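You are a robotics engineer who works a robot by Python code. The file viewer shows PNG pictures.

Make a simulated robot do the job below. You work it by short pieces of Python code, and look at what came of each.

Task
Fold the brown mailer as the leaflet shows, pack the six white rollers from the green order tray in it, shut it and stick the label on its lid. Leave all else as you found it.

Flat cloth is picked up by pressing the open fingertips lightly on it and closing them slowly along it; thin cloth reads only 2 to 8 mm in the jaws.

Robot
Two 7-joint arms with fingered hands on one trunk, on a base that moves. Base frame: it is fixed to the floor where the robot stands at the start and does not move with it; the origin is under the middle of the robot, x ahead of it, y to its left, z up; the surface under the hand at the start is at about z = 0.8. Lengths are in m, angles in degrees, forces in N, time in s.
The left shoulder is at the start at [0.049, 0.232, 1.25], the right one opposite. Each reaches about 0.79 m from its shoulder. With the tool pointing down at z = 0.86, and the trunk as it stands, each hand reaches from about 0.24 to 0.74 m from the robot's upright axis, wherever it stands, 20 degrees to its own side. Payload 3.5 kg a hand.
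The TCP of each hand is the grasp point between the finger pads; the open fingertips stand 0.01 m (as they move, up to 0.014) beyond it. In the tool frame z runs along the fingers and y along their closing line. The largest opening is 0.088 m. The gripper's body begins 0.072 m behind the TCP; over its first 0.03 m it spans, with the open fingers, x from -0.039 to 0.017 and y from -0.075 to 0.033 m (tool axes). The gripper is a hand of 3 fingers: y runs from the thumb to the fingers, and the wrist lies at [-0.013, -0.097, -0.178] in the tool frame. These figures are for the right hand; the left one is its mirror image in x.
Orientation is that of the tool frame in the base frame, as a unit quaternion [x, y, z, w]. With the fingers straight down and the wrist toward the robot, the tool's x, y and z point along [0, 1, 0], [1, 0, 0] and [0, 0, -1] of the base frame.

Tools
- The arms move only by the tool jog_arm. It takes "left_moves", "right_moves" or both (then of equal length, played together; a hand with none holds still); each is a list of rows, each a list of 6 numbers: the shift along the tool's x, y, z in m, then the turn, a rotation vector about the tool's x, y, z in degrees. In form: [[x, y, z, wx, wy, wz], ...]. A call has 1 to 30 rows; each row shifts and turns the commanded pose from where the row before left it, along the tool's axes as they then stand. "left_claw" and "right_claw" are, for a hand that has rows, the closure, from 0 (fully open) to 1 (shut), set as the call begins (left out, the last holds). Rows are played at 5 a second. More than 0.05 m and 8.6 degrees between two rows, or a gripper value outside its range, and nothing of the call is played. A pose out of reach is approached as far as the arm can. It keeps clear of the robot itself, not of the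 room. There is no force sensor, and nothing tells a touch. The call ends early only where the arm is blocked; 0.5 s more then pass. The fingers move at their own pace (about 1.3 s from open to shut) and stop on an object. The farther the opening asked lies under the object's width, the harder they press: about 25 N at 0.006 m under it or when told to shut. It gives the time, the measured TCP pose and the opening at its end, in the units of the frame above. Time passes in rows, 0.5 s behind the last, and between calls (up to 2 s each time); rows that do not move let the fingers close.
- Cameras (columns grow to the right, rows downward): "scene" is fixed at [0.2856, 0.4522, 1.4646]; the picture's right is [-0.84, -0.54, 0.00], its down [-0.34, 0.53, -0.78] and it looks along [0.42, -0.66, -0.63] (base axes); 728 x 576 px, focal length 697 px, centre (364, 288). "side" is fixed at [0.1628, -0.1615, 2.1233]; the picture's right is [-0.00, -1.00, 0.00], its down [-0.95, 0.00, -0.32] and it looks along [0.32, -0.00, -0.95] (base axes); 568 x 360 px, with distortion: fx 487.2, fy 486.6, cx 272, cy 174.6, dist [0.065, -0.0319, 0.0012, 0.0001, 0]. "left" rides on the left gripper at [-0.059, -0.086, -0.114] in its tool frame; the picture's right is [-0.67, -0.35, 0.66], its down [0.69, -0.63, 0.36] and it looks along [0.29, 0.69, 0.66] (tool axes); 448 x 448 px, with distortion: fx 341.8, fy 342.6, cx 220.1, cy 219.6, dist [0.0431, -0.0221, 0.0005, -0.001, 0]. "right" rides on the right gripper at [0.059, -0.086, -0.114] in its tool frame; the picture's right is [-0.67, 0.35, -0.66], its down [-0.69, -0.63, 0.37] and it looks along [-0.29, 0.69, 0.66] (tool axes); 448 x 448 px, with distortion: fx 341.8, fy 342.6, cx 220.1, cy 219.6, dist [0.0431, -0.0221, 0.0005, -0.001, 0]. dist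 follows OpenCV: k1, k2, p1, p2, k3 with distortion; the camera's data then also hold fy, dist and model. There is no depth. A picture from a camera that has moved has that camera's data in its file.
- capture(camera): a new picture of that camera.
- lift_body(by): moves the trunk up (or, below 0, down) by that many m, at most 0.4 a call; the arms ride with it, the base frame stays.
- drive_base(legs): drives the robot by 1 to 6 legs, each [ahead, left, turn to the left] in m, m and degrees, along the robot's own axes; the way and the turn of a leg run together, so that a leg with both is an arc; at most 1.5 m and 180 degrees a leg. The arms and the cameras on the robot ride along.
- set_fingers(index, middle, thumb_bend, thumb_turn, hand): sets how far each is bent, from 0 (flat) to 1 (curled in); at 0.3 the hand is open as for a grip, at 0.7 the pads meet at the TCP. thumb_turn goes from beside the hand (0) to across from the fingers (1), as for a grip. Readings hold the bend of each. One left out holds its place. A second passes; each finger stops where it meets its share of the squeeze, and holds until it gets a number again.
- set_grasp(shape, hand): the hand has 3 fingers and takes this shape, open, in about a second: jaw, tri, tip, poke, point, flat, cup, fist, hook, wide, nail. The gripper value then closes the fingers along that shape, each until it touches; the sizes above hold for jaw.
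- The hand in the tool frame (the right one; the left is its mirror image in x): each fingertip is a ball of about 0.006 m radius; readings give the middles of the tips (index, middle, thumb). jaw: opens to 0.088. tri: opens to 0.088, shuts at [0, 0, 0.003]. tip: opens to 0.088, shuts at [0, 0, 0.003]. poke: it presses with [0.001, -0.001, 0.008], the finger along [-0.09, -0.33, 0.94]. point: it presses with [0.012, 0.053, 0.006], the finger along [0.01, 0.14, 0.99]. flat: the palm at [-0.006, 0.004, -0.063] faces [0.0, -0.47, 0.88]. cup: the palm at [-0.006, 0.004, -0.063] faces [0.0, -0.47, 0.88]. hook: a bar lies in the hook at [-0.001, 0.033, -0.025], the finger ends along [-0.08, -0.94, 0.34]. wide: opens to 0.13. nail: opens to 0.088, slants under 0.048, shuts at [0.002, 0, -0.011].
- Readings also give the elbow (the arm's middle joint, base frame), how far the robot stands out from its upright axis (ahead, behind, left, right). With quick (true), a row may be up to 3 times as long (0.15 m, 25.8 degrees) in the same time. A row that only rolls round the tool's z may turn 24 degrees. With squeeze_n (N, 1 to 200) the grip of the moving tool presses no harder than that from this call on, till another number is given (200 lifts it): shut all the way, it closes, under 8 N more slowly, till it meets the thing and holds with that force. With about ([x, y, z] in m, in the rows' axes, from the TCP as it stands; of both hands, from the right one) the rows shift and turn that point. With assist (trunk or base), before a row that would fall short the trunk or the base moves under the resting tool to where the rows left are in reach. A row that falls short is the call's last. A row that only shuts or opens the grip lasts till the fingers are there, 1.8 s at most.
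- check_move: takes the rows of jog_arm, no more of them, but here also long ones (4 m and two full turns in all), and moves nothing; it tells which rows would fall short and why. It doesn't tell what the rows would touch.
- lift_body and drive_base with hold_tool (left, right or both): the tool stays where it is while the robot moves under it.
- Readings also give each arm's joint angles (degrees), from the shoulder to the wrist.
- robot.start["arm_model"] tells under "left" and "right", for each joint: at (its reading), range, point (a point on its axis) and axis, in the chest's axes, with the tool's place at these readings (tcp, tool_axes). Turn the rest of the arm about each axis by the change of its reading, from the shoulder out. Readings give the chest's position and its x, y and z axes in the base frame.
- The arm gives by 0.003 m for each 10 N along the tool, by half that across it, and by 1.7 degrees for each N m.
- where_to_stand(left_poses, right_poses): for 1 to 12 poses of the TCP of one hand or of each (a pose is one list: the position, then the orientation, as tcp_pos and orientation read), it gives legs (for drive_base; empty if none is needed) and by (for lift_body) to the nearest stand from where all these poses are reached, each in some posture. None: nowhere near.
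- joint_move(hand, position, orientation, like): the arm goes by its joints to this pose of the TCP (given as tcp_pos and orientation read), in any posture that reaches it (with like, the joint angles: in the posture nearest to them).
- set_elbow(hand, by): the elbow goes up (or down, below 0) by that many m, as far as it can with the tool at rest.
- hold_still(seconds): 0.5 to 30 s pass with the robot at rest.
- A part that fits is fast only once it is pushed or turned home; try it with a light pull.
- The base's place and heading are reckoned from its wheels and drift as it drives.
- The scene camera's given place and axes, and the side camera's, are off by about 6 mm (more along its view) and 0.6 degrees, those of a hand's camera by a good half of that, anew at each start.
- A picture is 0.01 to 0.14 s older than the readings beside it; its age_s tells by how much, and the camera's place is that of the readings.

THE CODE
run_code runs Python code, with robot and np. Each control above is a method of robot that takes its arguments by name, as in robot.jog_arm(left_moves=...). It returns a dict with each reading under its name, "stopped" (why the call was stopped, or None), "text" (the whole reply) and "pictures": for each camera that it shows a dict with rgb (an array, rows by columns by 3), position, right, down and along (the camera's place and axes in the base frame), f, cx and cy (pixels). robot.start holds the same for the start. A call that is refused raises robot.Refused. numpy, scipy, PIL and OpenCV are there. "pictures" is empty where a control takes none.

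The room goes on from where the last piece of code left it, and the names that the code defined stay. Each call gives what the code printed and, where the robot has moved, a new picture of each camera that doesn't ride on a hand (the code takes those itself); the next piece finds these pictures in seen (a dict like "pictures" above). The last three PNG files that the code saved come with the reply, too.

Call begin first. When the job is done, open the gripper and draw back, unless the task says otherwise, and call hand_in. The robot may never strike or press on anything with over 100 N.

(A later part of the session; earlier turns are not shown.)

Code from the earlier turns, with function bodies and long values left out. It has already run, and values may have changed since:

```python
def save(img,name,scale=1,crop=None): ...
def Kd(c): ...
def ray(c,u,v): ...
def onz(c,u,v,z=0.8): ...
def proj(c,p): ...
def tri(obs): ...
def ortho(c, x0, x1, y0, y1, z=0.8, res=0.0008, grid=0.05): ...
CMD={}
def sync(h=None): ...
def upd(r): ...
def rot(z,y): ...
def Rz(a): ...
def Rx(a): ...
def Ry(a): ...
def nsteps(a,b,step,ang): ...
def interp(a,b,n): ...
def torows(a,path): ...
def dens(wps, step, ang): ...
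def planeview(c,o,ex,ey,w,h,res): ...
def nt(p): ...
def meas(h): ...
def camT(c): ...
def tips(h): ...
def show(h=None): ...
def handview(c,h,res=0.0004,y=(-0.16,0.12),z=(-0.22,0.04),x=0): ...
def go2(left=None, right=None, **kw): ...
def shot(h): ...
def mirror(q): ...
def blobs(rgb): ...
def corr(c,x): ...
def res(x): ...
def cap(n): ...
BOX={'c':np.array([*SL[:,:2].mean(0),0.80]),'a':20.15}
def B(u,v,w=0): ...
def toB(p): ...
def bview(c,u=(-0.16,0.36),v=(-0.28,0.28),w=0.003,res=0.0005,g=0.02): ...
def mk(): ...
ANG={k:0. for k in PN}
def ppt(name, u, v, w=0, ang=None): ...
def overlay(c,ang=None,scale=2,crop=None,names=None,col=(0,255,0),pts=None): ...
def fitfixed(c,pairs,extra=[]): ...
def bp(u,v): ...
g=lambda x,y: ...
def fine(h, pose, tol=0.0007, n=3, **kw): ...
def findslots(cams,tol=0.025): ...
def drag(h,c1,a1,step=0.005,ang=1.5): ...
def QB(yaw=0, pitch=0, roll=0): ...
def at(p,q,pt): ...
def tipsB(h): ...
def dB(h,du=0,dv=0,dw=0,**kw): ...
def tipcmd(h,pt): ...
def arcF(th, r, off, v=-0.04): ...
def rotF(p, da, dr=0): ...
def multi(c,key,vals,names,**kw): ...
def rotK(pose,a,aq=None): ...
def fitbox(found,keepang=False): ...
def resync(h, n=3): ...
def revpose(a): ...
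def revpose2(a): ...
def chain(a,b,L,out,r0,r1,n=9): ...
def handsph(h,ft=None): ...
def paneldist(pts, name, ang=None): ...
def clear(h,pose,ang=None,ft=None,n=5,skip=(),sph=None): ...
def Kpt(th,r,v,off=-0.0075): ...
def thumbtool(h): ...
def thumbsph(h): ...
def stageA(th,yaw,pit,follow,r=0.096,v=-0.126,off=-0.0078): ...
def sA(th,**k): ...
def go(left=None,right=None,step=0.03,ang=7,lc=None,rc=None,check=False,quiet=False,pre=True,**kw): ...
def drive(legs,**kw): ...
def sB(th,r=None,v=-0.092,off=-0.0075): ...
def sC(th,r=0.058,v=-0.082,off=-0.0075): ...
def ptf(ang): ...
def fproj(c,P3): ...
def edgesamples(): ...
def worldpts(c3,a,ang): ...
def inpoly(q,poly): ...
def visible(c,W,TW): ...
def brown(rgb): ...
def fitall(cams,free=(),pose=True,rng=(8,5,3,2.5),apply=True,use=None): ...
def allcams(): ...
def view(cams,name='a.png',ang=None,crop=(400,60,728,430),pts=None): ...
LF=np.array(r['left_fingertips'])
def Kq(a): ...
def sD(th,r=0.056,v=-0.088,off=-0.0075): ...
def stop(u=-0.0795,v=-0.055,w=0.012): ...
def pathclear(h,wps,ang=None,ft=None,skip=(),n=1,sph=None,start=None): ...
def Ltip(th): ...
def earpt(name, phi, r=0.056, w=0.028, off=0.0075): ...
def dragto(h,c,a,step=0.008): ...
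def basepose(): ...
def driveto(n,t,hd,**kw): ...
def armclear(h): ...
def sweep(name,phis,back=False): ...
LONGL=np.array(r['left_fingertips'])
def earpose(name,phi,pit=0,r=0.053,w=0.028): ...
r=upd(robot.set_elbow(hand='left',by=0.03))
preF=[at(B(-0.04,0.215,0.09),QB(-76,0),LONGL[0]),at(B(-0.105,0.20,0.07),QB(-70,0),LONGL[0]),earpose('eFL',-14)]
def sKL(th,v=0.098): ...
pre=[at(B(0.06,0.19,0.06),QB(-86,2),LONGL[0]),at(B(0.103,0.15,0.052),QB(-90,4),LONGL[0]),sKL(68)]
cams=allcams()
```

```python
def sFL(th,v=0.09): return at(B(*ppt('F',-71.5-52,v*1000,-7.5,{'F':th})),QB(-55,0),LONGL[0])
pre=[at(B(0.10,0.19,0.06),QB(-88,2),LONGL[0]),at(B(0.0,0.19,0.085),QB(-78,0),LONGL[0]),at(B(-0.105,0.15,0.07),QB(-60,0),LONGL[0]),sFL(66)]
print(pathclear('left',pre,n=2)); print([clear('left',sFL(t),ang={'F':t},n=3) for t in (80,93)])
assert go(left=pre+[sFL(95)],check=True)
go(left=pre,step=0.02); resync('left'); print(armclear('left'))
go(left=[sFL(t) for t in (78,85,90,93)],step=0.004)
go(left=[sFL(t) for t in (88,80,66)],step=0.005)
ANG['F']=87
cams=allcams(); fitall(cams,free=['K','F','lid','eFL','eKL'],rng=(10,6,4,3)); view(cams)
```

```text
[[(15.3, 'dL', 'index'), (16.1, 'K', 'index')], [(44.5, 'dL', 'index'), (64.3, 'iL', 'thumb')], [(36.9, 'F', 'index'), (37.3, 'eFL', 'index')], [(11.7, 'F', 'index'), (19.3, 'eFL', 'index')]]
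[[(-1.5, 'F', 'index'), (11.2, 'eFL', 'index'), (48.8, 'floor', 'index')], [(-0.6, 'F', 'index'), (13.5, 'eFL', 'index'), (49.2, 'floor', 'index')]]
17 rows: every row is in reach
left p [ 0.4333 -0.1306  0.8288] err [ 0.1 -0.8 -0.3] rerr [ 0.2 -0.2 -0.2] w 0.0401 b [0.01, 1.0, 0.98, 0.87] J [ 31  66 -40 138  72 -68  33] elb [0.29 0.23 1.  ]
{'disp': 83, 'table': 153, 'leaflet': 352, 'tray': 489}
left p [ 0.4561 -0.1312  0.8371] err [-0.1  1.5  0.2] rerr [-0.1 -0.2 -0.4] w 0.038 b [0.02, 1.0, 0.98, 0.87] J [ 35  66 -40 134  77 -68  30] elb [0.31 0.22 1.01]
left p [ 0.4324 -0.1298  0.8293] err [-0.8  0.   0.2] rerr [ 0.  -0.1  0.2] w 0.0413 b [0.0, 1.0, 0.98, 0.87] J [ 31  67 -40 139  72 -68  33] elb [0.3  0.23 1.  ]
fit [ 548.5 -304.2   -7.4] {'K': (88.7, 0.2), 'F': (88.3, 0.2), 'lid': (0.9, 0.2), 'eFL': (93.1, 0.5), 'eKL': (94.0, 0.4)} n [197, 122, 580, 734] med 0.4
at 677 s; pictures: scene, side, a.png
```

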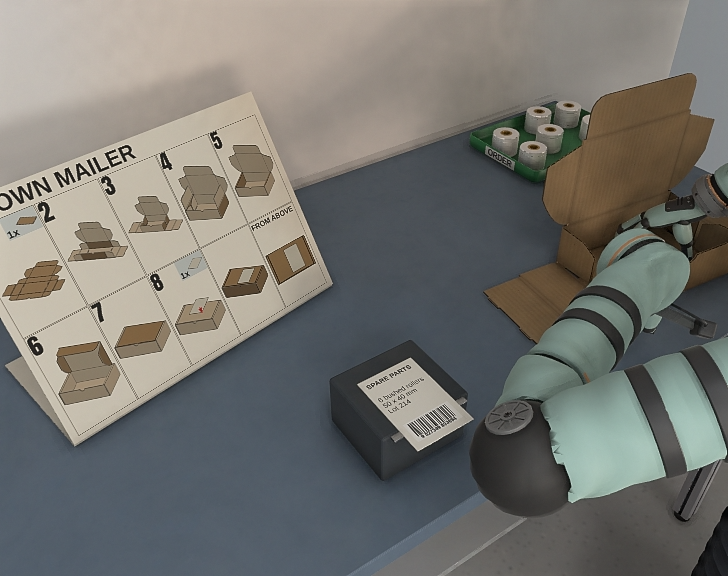

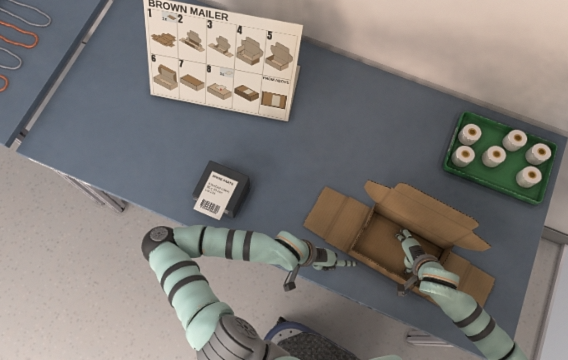

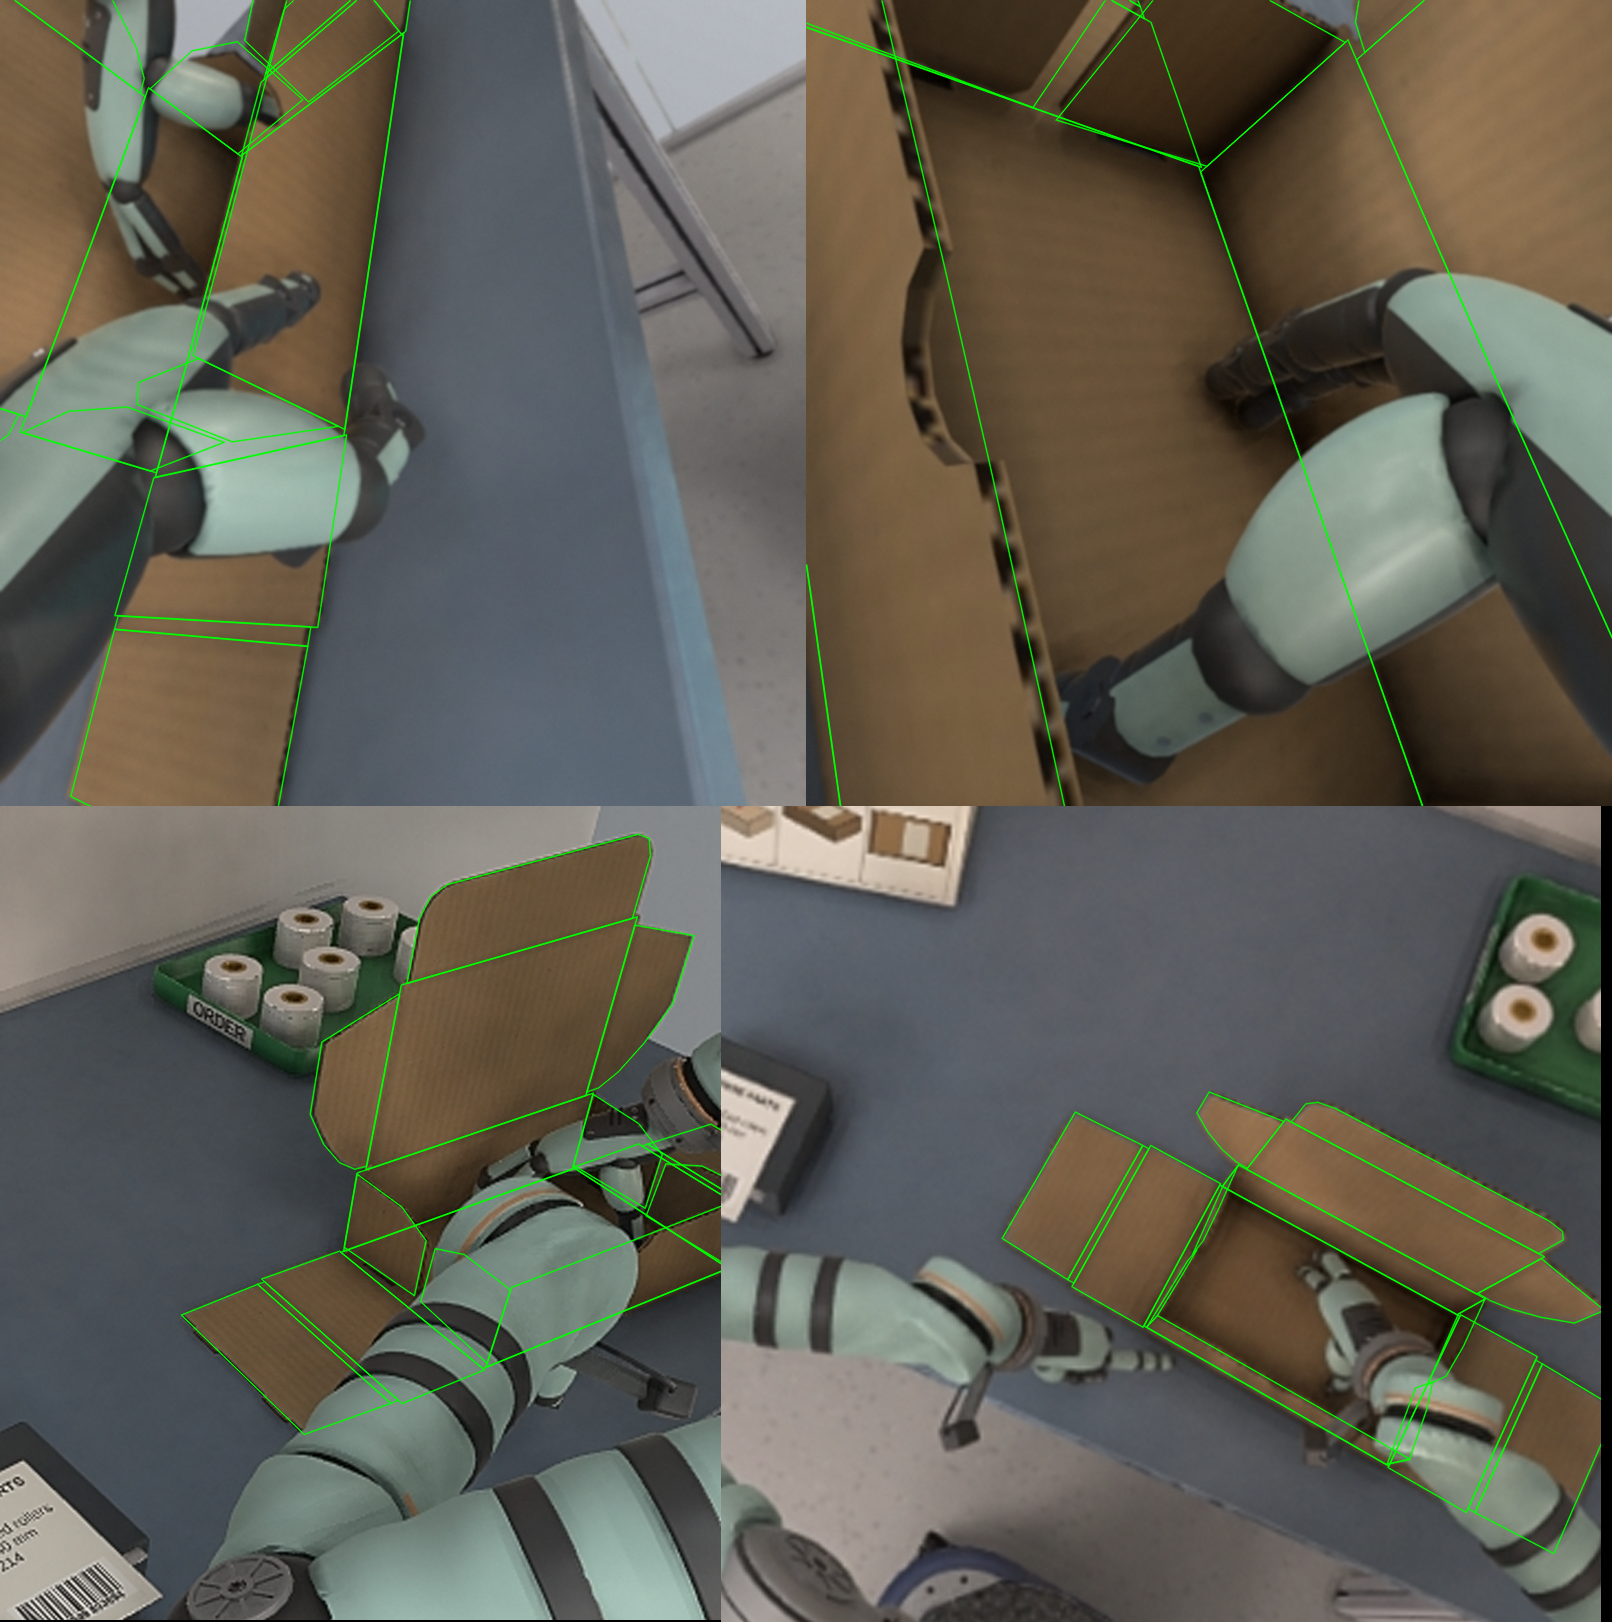

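```python
go(right=[(B(0.0,-0.015,0.11),QB(40)),(B(-0.10,-0.17,0.14),QB(45,5))],left=[at(B(-0.11,0.11,0.12),QB(-50,0),LONGL[0]),(B(-0.11,0.09,0.14),QB(-25,0))])
r=upd(robot.set_grasp(shape='flat',hand='right')); r=upd(robot.set_grasp(shape='jaw',hand='left')); r=upd(robot.hold_still(seconds=1.0))
RF=np.array(r['right_fingertips']); print(RF,r['left_fingertips'])
go(left=(B(-0.073,0.028,0.11),QB(0)),lc=0.6); resync('left')
go(left=(B(-0.073,0.028,0.047),QB(0)),step=0.012); print(armclear('left'))
def sidepose(sd,o,th,flat,u0,yaw,pit,off=7.5):
    # flat hand on the outer face of a side flap; o: outer angle, th: total roll angle
    sv=1 if sd=='L' else -1; ft=LF if sv>0 else RF
    nm=('o' if flat<181 else 'i')+sd; ang={'o'+sd:o,'s'+sd:th/2,'i'+sd:th/2}
    p=B(*ppt(nm,u0*1000,sv*flat,-off,ang)); nrm=B(*ppt(nm,u0*1000,sv*flat,-off+1000,ang))-p
    q=QB(-sv*yaw,pit); ex=max(0,(q.apply(ft[0]-ft[1]))@nrm)
    return at(p-ex*nrm,q,ft[1]),ang
P1=[(14,0,168,-0.05,45,13),(25,0,168,-0.045,50,13),(40,0,168,-0.035,60,10),(55,0,170,-0.025,70,8),(70,0,172,-0.015,76,5),(82,0,174,-0.012,78,5),(91,0,174,-0.012,78,5)]
P2=[(91,5,200,-0.012,78,5),(91,15,225,-0.012,78,5),(91,30,232,-0.012,78,5),(91,45,232,-0.012,78,3),(91,60,232,-0.012,78,0),(91,75,232,-0.012,78,-3),(91,90,232,-0.012,78,-6),(91,100,232,-0.012,78,-8)]
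for a in P1+P2:
    ps,ang=sidepose('R',*a); print(a[:3],np.round(toB(ps[0]+ps[1].apply(RF[1]))*1000),clear('right',ps,ang=ang,ft=RF,n=3))
pre=[at(B(-0.10,-0.215,0.06),QB(45,10),RF[1]),at(B(-0.095,-0.21,0.0095),QB(45,13),RF[1])]
print(pathclear('right',pre,n=2,ft=RF))
print(go(right=pre+[sidepose('R',*a)[0] for a in P1+P2],check=True))
```

```text
Traceback (most recent call last):
  File "code104", line 1, in <module>
    go(right=[(B(0.0,-0.015,0.11),QB(40)),(B(-0.10,-0.17,0.14),QB(45,5))],left=[at(B(-0.11,0.11,0.12),QB(-50,0),LONGL[0]),(B(-0.11,0.09,0.14),QB(-25,0))])
    ~~^^^^^^^^^^^^^^^^^^^^^^^^^^^^^^^^^^^^^^^^^^^^^^^^^^^^^^^^^^^^^^^^^^^^^^^^^^^^^^^^^^^^^^^^^^^^^^^^^^^^^^^^^^^^^^^^^^^^^^^^^^^^^^^^^^^^^^^^^^^^^^^^^^^^
  File "code52", line 12, in go
    if not ok: raise RuntimeError('%d rows: '%len(idx)+r['text'])
               ^^^^^^^^^^^^^^^^^^^^^^^^^^^^^^^^^^^^^^^^^^^^^^^^^^
RuntimeError: 11 rows: left hand would fall short: row 3, 4 (row 3: joint 4 at its end (1 is at the shoulder); short by 0.008 m and 1.0 degrees; another posture of the arm reaches the last pose; with assist the robot looks for a place from which the rows are in reach)
left fingertips at the last pose, as now bent (base frame): [[0.376, -0.434, 0.961], [0.341, -0.351, 0.988], [0.339, -0.39, 0.962]]
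right fingertips at the last pose, as now bent (base frame): [[0.26, -0.571, 0.941], [0.265, -0.584, 0.939], [0.167, -0.6, 0.933]]
at 678 s; pictures: scene, side
```

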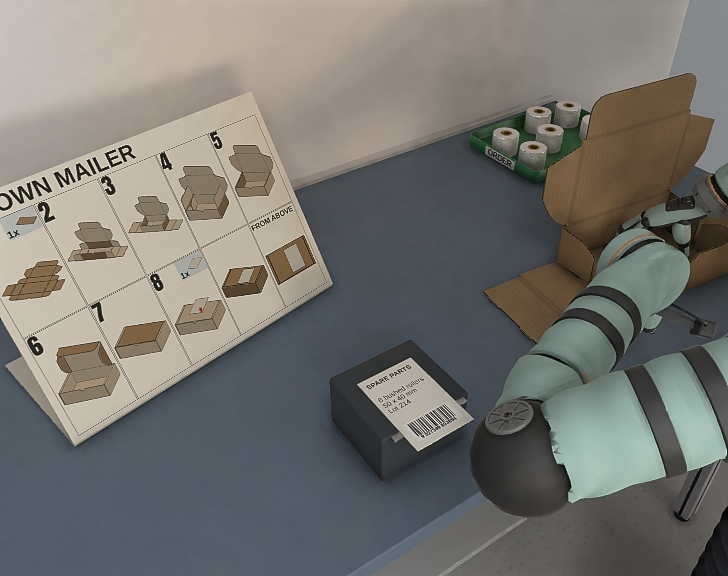

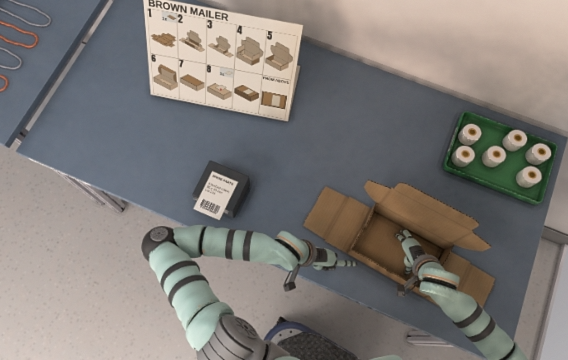

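```python
go(right=[(B(0.0,-0.015,0.11),QB(40)),(B(-0.07,-0.20,0.13),QB(50,5))])
Lp=[at(B(-0.095,0.08,0.09),QB(-55,0),LONGL[0]),at(B(-0.03,0.03,0.12),QB(-45,0),LONGL[0]),(B(-0.07,0.04,0.125),QB(-20,0))]
print(pathclear('left',Lp,n=2))
go(left=Lp)
r=upd(robot.set_grasp(shape='flat',hand='right')); r=upd(robot.set_grasp(shape='jaw',hand='left')); r=upd(robot.hold_still(seconds=1.0))
RF=np.array(r['right_fingertips']); print(RF,r['left_fingertips'])
go(left=(B(-0.073,0.028,0.11),QB(0)),lc=0.6); resync('left')
go(left=(B(-0.073,0.028,0.047),QB(0)),step=0.012); print(armclear('left'))
def sidepose(sd,o,th,flat,u0,yaw,pit,off=7.5):
    # flat hand on the outer face of a side flap; o: outer angle, th: total roll angle
    sv=1 if sd=='L' else -1; ft=LF if sv>0 else RF
    nm=('o' if flat<181 else 'i')+sd; ang={'o'+sd:o,'s'+sd:th/2,'i'+sd:th/2}
    p=B(*ppt(nm,u0*1000,sv*flat,-off,ang)); nrm=B(*ppt(nm,u0*1000,sv*flat,-off+1000,ang))-p
    q=QB(-sv*yaw,pit); ex=max(0,(q.apply(ft[0]-ft[1]))@nrm)
    return at(p-ex*nrm,q,ft[1]),ang
P1=[(14,0,168,-0.05,45,13),(25,0,168,-0.045,50,13),(40,0,168,-0.035,60,10),(55,0,170,-0.025,70,8),(70,0,172,-0.015,76,5),(82,0,174,-0.012,78,5),(91,0,174,-0.012,78,5)]
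P2=[(91,5,200,-0.012,78,5),(91,15,225,-0.012,78,5),(91,30,232,-0.012,78,5),(91,45,232,-0.012,78,3),(91,60,232,-0.012,78,0),(91,75,232,-0.012,78,-3),(91,90,232,-0.012,78,-6),(91,100,232,-0.012,78,-8)]
for a in P1+P2:
    ps,ang=sidepose('R',*a); print(a[:3],np.round(toB(ps[0]+ps[1].apply(RF[1]))*1000),clear('right',ps,ang=ang,ft=RF,n=3))
pre=[at(B(-0.10,-0.215,0.06),QB(45,10),RF[1]),at(B(-0.095,-0.21,0.0095),QB(45,13),RF[1])]
print(pathclear('right',pre,n=2,ft=RF))
print(go(right=pre+[sidepose('R',*a)[0] for a in P1+P2],check=True))
```

```text
right p [ 0.4536 -0.4892  0.9287] err [ 0.4  4.2 -1.3] rerr [ 0.1  0.1 -0.1] w 0.0797 b [0.31, 0.3, 0.36, 0.97] J [ 34  80 -23 135  93 -64  29] elb [ 0.18 -0.78  1.07]
[[(14.5, 'F', 'index'), (29.0, 'eFL', 'index')], [(24.7, 'F', 'index'), (44.9, 'eFL', 'middle')], [(52.7, 'F', 'thumb'), (69.1, 'eFL', 'middle')]]
left p [ 0.4837 -0.2524  0.9226] err [-0.5  3.1 -2.4] rerr [ 0.   0.  -0.1] w 0.0413 b [0.0, 1.0, 0.98, 0.87] J [  71   43  -57  132   82 -115  109] elb [0.44 0.08 1.04]
[[ 0.0101  0.0815 -0.0212]
 [-0.009   0.0898 -0.0163]
 [ 0.0342  0.0474 -0.0396]] [[-0.0046, 0.0489, 0.0021], [0.0098, 0.0505, 0.0021], [0.0004, -0.0515, 0.0009]]
left p [ 0.4803 -0.266   0.9085] err [ 0.6  1.  -1.5] rerr [-0.2 -0.1  0.2] w 0.0395 b [0.52, 0.53, 0.51, 1.0] J [  79   37  -68  129   90 -132  146] elb [0.46 0.03 1.06]
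left p [ 0.4793 -0.2671  0.8458] err [-0.4 -0.1 -1.2] rerr [0.1 0.3 0.2] w 0.0354 b [0.54, 0.54, 0.54, 1.0] J [  70   34  -71  125   75 -126  139] elb [0.44 0.04 1.01]
{'disp': 88, 'table': 147, 'leaflet': 282, 'tray': 421}
(14, 0, 168) [ -50. -169.    3.] [(-7.5, 'sR', 'middle'), (-7.3, 'oR', 'middle'), (-3.1, 'iR', 'middle')]
(25, 0, 168) [ -45. -168.   14.] [(-7.4, 'iR', 'middle'), (-5.8, 'oR', 'index'), (-4.4, 'sR', 'middle')]
(40, 0, 168) [ -35. -162.   29.] [(-3.8, 'iR', 'index'), (-3.5, 'sR', 'index'), (-2.3, 'oR', 'index')]
(55, 0, 170) [ -25. -152.   44.] [(-0.0, 'oR', 'index'), (0.2, 'sR', 'index'), (1.0, 'iR', 'index')]
(70, 0, 172) [ -15. -140.   55.] [(-0.0, 'oR', 'middle'), (1.9, 'sR', 'middle'), (3.1, 'iR', 'middle')]
(82, 0, 174) [ -12. -128.   61.] [(-0.0, 'oR', 'middle'), (2.8, 'sR', 'middle'), (4.5, 'iR', 'middle')]
(91, 0, 174) [ -12. -119.   63.] [(-0.0, 'oR', 'middle'), (2.8, 'sR', 'middle'), (6.1, 'iR', 'middle')]
(91, 5, 200) [ -12. -117.   90.] [(-0.0, 'iR', 'middle'), (7.5, 'sR', 'middle'), (13.0, 'oR', 'middle')]
(91, 15, 225) [ -12. -107.  115.] [(-0.0, 'iR', 'middle'), (31.2, 'sR', 'middle'), (37.2, 'oR', 'middle')]
(91, 30, 232) [-12. -93. 118.] [(-0.0, 'iR', 'middle'), (38.1, 'sR', 'middle'), (44.1, 'oR', 'middle')]
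(91, 45, 232) [-12. -82. 112.] [(-0.0, 'iR', 'middle'), (38.1, 'sR', 'middle'), (44.0, 'oR', 'middle')]
(91, 60, 232) [-12. -72. 104.] [(-0.0, 'iR', 'middle'), (38.1, 'sR', 'middle'), (43.8, 'oR', 'middle')]
(91, 75, 232) [-12. -66.  93.] [(0.0, 'iR', 'middle'), (37.1, 'sR', 'index'), (41.9, 'eFR', 'index')]
(91, 90, 232) [-12. -62.  81.] [(-0.0, 'iR', 'middle'), (29.8, 'sR', 'thumb'), (33.3, 'F', 'thumb')]
(91, 100, 232) [-12. -61.  73.] [(-0.0, 'iR', 'middle'), (24.0, 'sR', 'thumb'), (26.7, 'F', 'thumb')]
[[(53.8, 'table', 'middle'), (59.1, 'iR', 'middle')], [(3.3, 'table', 'middle'), (20.2, 'iR', 'middle')]]
27 rows: every row is in reach
True
at 691 s; pictures: scene, side
```

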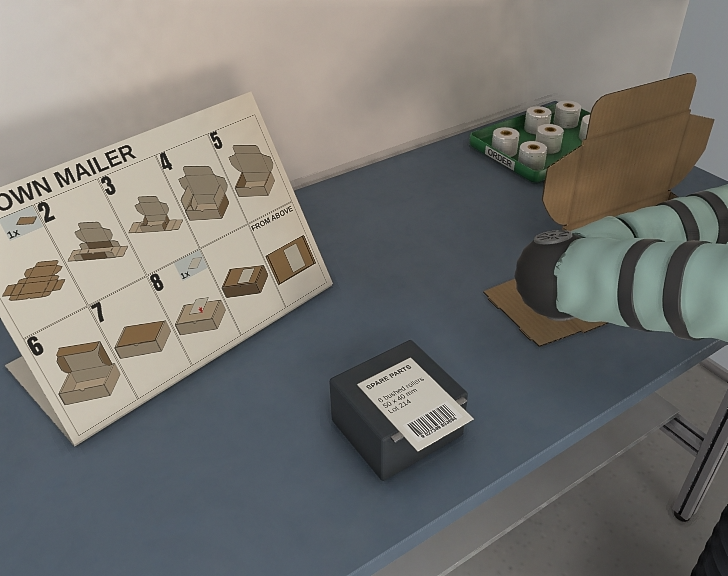

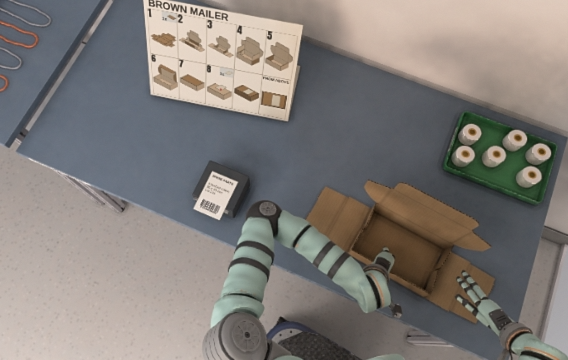

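```python
go(right=[at(B(-0.10,-0.215,0.10),QB(45,10),RF[1]),at(B(-0.10,-0.213,0.025),QB(45,13),RF[1])],step=0.02); resync('right'); print(armclear('right'))
go(right=at(B(-0.098,-0.211,0.0105),QB(45,13),RF[1]),step=0.006); print(tipsB('right'))
go(left=[CMD['left']]*4,lc=1,squeeze_n=15)
HOLD=CMD['left']
def tilt(pose,b):
    c=B(0.0715,0,0); Q=Rz(BOX['a'])*Ry(b)*Rz(-BOX['a']); return (c+Q.apply(pose[0]-c),Q*pose[1])
print(toB(tilt(HOLD,13)[0]))
go(left=[tilt(HOLD,b) for b in (4,8,13)],step=0.005,ang=2)
cams=allcams(); view(cams)
```

```text
right p [ 0.3459 -0.5446  0.788 ] err [-4.   1.9 -0.9] rerr [-0.5  0.2 -0.2] w 0.0807 b [0.0, 0.0, 0.32, 0.0] J [-22  72  -8 135  65 -29   0] elb [ 0.01 -0.77  1.04]
{'disp': 736, 'table': 153, 'leaflet': 849, 'tray': 522}
right p [ 0.3536 -0.5442  0.7737] err [ 1.5  0.6 -0.7] rerr [ 0.2 -0.  -0.2] w 0.0807 b [0.0, 0.0, 0.32, 0.0] J [-18  71 -12 132  65 -28  -2] elb [ 0.02 -0.76  1.02]
[[-116.4 -203.5   12.9]
 [ -96.4 -210.5    9.9]
 [-159.9 -212.7   23.1]]
left p [ 0.4779 -0.2662  0.8473] err [-1.8  0.8  0.3] rerr [0.2 0.4 0.2] w 0.0001 b [0.7, 0.71, 0.69, 1.0] J [  69   34  -72  124   74 -126  138] elb [0.44 0.04 1.01]
[-0.0587  0.028   0.0783]
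left p [ 0.4943 -0.2702  0.8791] err [ 0.4 -1.4  0.8] rerr [0.2 0.1 0. ] w 0.0001 b [0.7, 0.71, 0.7, 1.0] J [  75   35  -64  116   92 -122  129] elb [0.46 0.03 1.04]
at 701 s; pictures: scene, side, a.png
```

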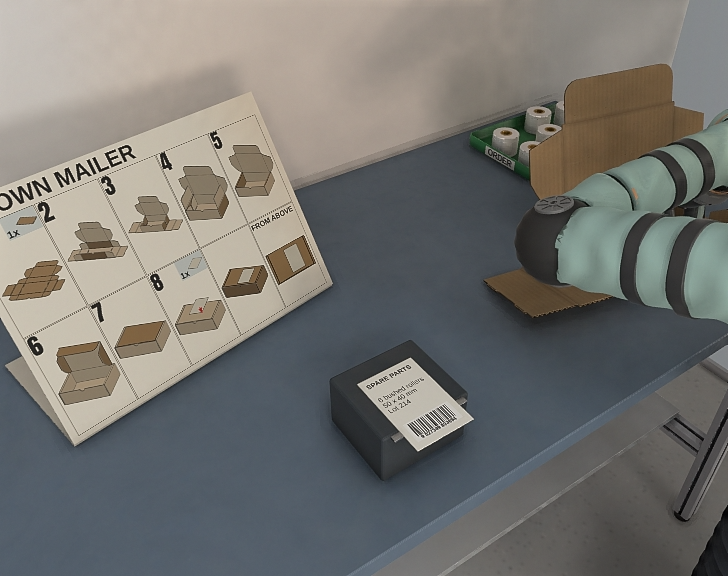

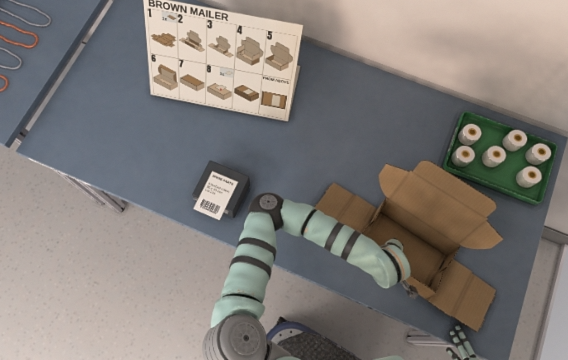

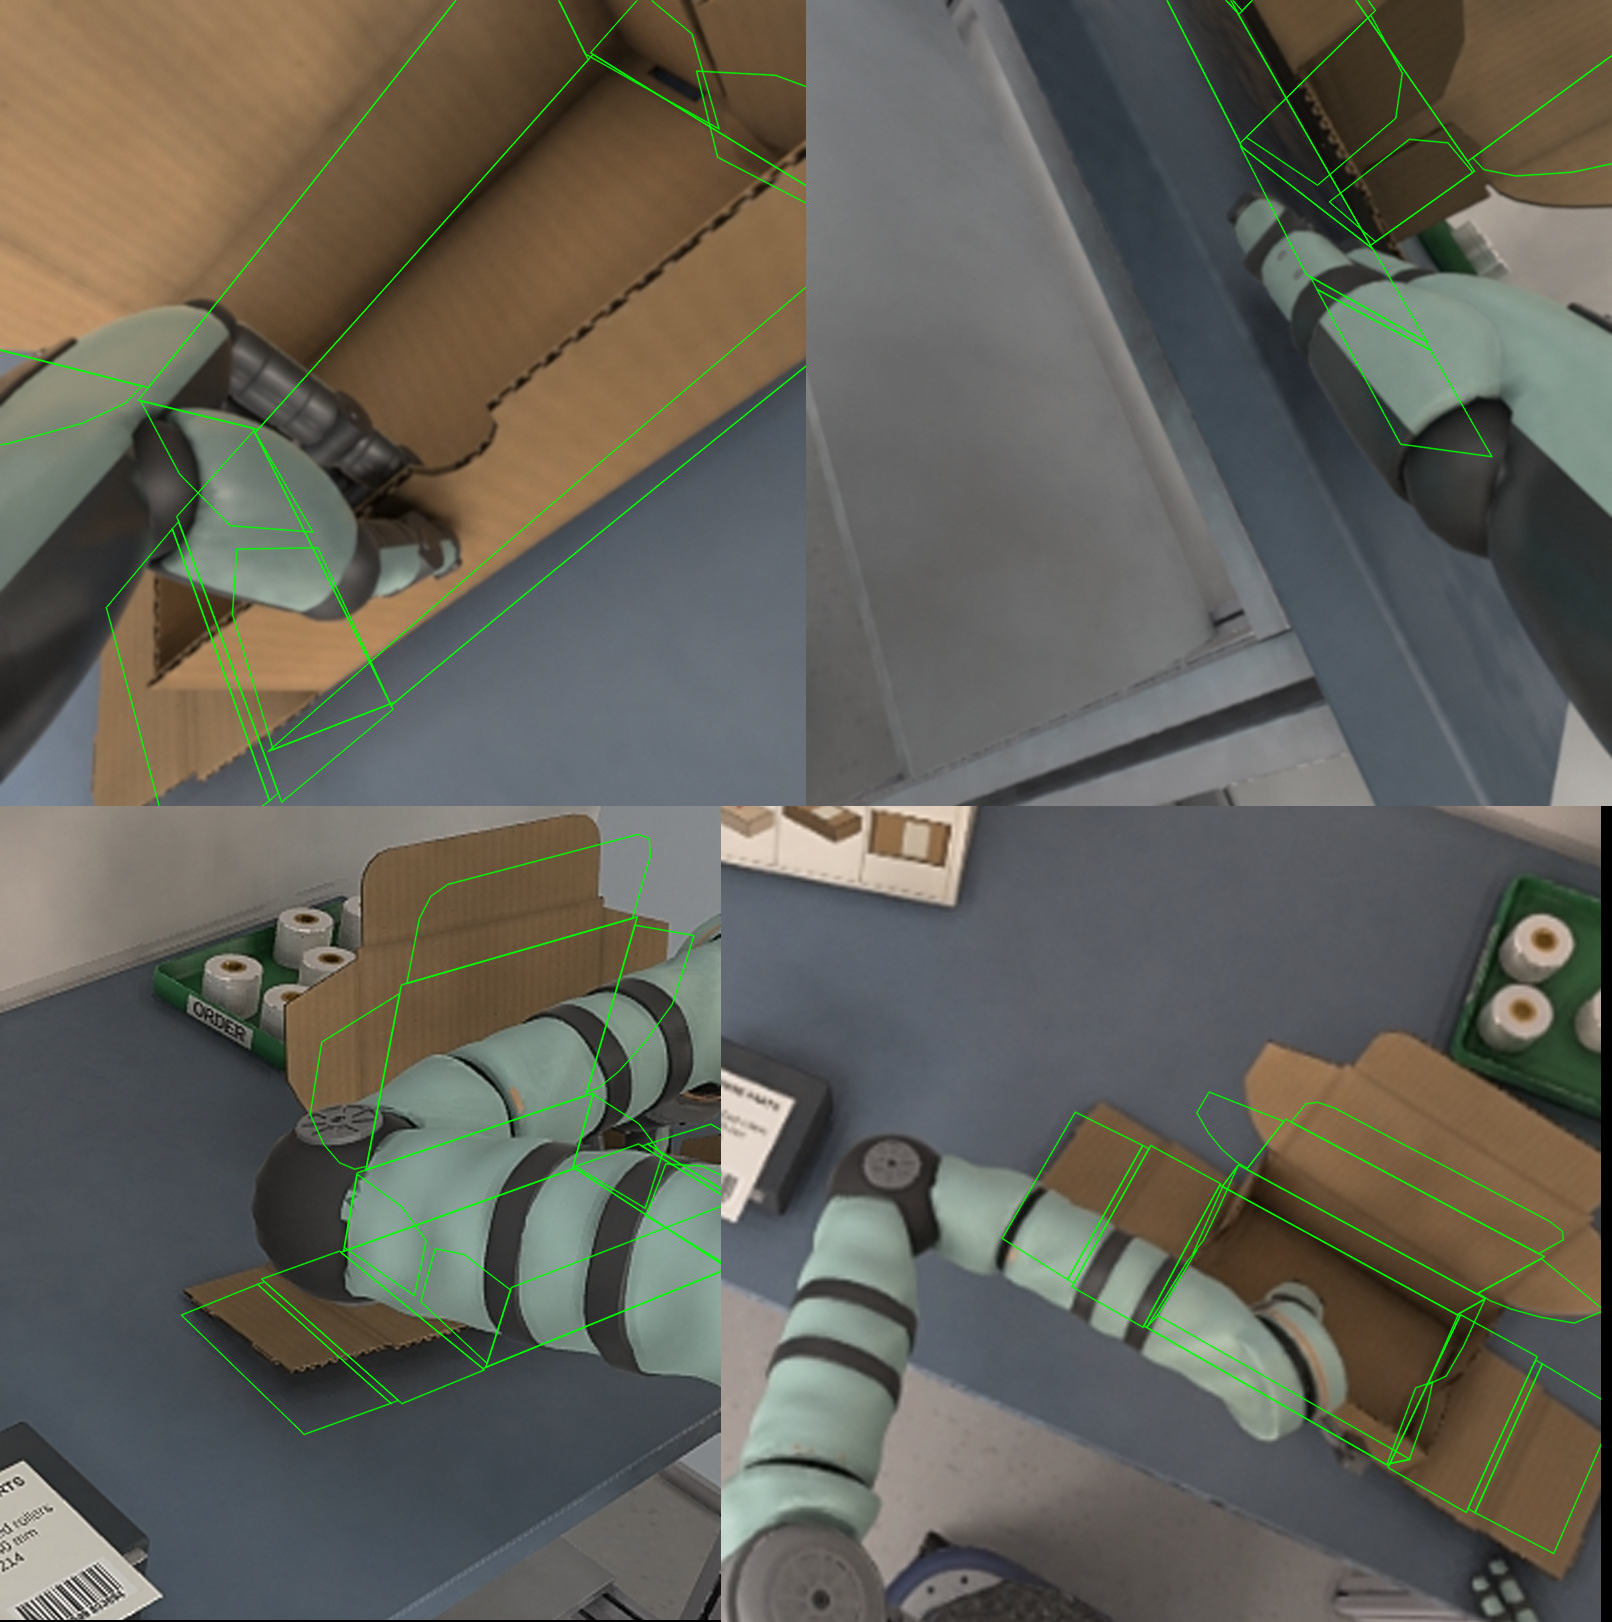

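```python
def tiltcams(cams,b):
    c=B(0.0715,0,0); Q=(Rz(BOX['a'])*Ry(b)*Rz(-BOX['a'])).inv(); o=[]
    for k in cams:
        k=dict(k); k['position']=c+Q.apply(k['position']-c)
        for n in ('right','down','along'): k[n]=Q.apply(k[n])
        o.append(k)
    return o
keep=(BOX['c'].copy(),BOX['a'],dict(ANG))
for b in (11,13,15):
    BOX['c']=keep[0]+[0,-0.005,0];BOX['a']=keep[1]-4;ANG.update(keep[2])
    for i in range(2): fitall(tiltcams(cams,b),free=['K','F'],rng=(12,8,5,3))
BOX['c']=keep[0]+[0,-0.005,0];BOX['a']=keep[1]-4;ANG.update(keep[2])
for i in range(2): fitall(tiltcams(cams,13),free=['K','F'],rng=(12,8,5,3))
view(tiltcams(cams,13)); print(tipsB('right'))
```

```text
fit [ 545.2 -311.6  -13.1] {'K': (82.9, 0.1), 'F': (89.2, 0.4)} n [173, 126, 265, 723] med 0.51
fit [ 545.5 -311.2  -13. ] {'K': (82.8, 0.1), 'F': (88.5, 0.4)} n [175, 120, 269, 713] med 0.49
fit [ 543.4 -311.3  -12.9] {'K': (84.4, 0.1), 'F': (87.0, 0.2)} n [190, 168, 276, 719] med 0.44
fit [ 543.8 -311.   -12.8] {'K': (84.3, 0.1), 'F': (87.0, 0.2)} n [194, 167, 273, 727] med 0.48
fit [ 542.  -311.2  -12.9] {'K': (85.9, 0.1), 'F': (83.8, 0.3)} n [196, 122, 268, 711] med 0.52
fit [ 542.2 -310.9  -12.8] {'K': (85.7, 0.1), 'F': (84.4, 0.2)} n [202, 147, 271, 717] med 0.55
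fit [ 543.4 -311.3  -12.9] {'K': (84.4, 0.1), 'F': (87.0, 0.2)} n [190, 168, 276, 719] med 0.44
fit [ 543.8 -311.   -12.8] {'K': (84.3, 0.1), 'F': (87.0, 0.2)} n [194, 167, 273, 727] med 0.48
[[ -93.4 -206.    13.2]
 [ -72.9 -211.1   10.2]
 [-135.8 -219.3   23.4]]
at 701 s; pictures: a.png
```

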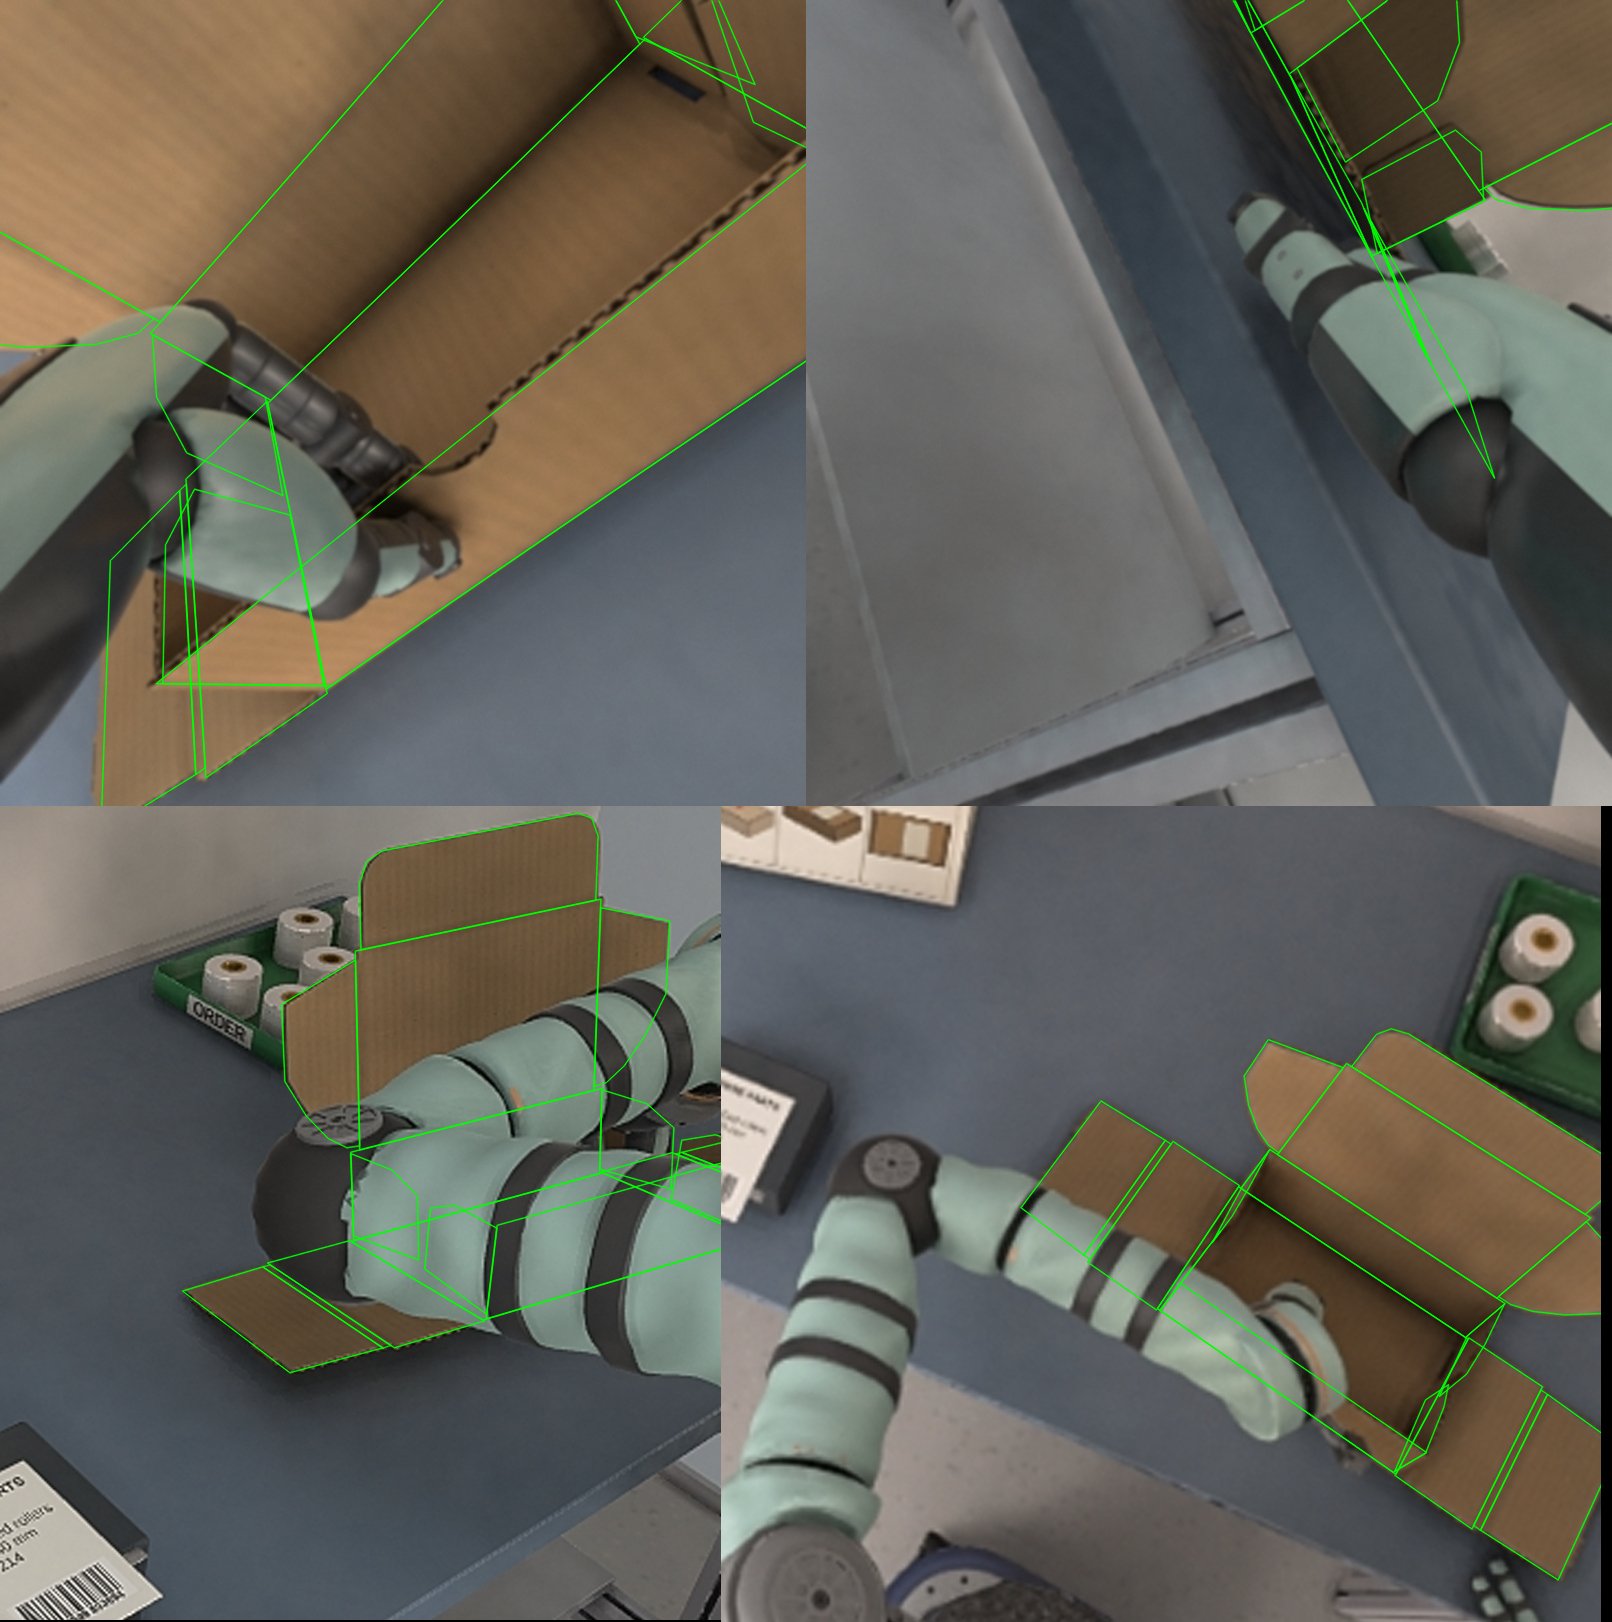

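```python
go(right=[at(B(-0.05,-0.172,0.0105),QB(50,13),RF[1])],step=0.006)
ps,ang=sidepose('R',26,0,168,-0.045,52,13)
go(left=HOLD,right=ps,step=0.004,ang=2)
go(right=[sidepose('R',*a)[0] for a in [(35,0,168,-0.04,56,11),(46,0,168,-0.032,62,9)]],step=0.006,ang=3)
ANG.update(oR=48,K=85,F=88)
cams=allcams(); fitall(cams,free=['K','F','oR','iR'],rng=(12,8,5,3)); view(cams)
```

```text
right p [ 0.3834 -0.511   0.7728] err [-1.2  0.1 -1.6] rerr [0.2 0.  0.1] w 0.0807 b [0.0, 0.0, 0.32, 0.0] J [ -8  62 -16 132  60 -40   7] elb [ 0.04 -0.75  0.97]
left p [ 0.4786 -0.2673  0.8488] err [-1.1 -0.4  1.8] rerr [ 0.   0.6 -0. ] w 0.0001 b [0.71, 0.71, 0.69, 1.0] J [  70   34  -71  125   75 -126  139] elb [0.45 0.04 1.01]
right p [ 0.3946 -0.5095  0.7776] err [ 2.6  0.9 -1.3] rerr [ 0.3  0.3 -0.2] w 0.0807 b [0.0, 0.01, 0.32, 0.0] J [ -5  64 -18 131  63 -40   6] elb [ 0.06 -0.76  0.98]
right p [ 0.4164 -0.5186  0.8033] err [ 2.3 -0.6 -0.5] rerr [0.4 0.3 0. ] w 0.0807 b [0.0, 0.0, 0.32, 0.0] J [  9  74 -23 128  85 -42  -5] elb [ 0.11 -0.78  1.02]
fit [ 542.1 -306.9  -11.1] {'K': (89.5, 0.2), 'F': (89.6, 0.4), 'oR': (49.2, 0.5), 'iR': (-10.0, 1.4)} n [81, 50, 132, 510] med 0.77
at 707 s; pictures: scene, side, a.png
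```

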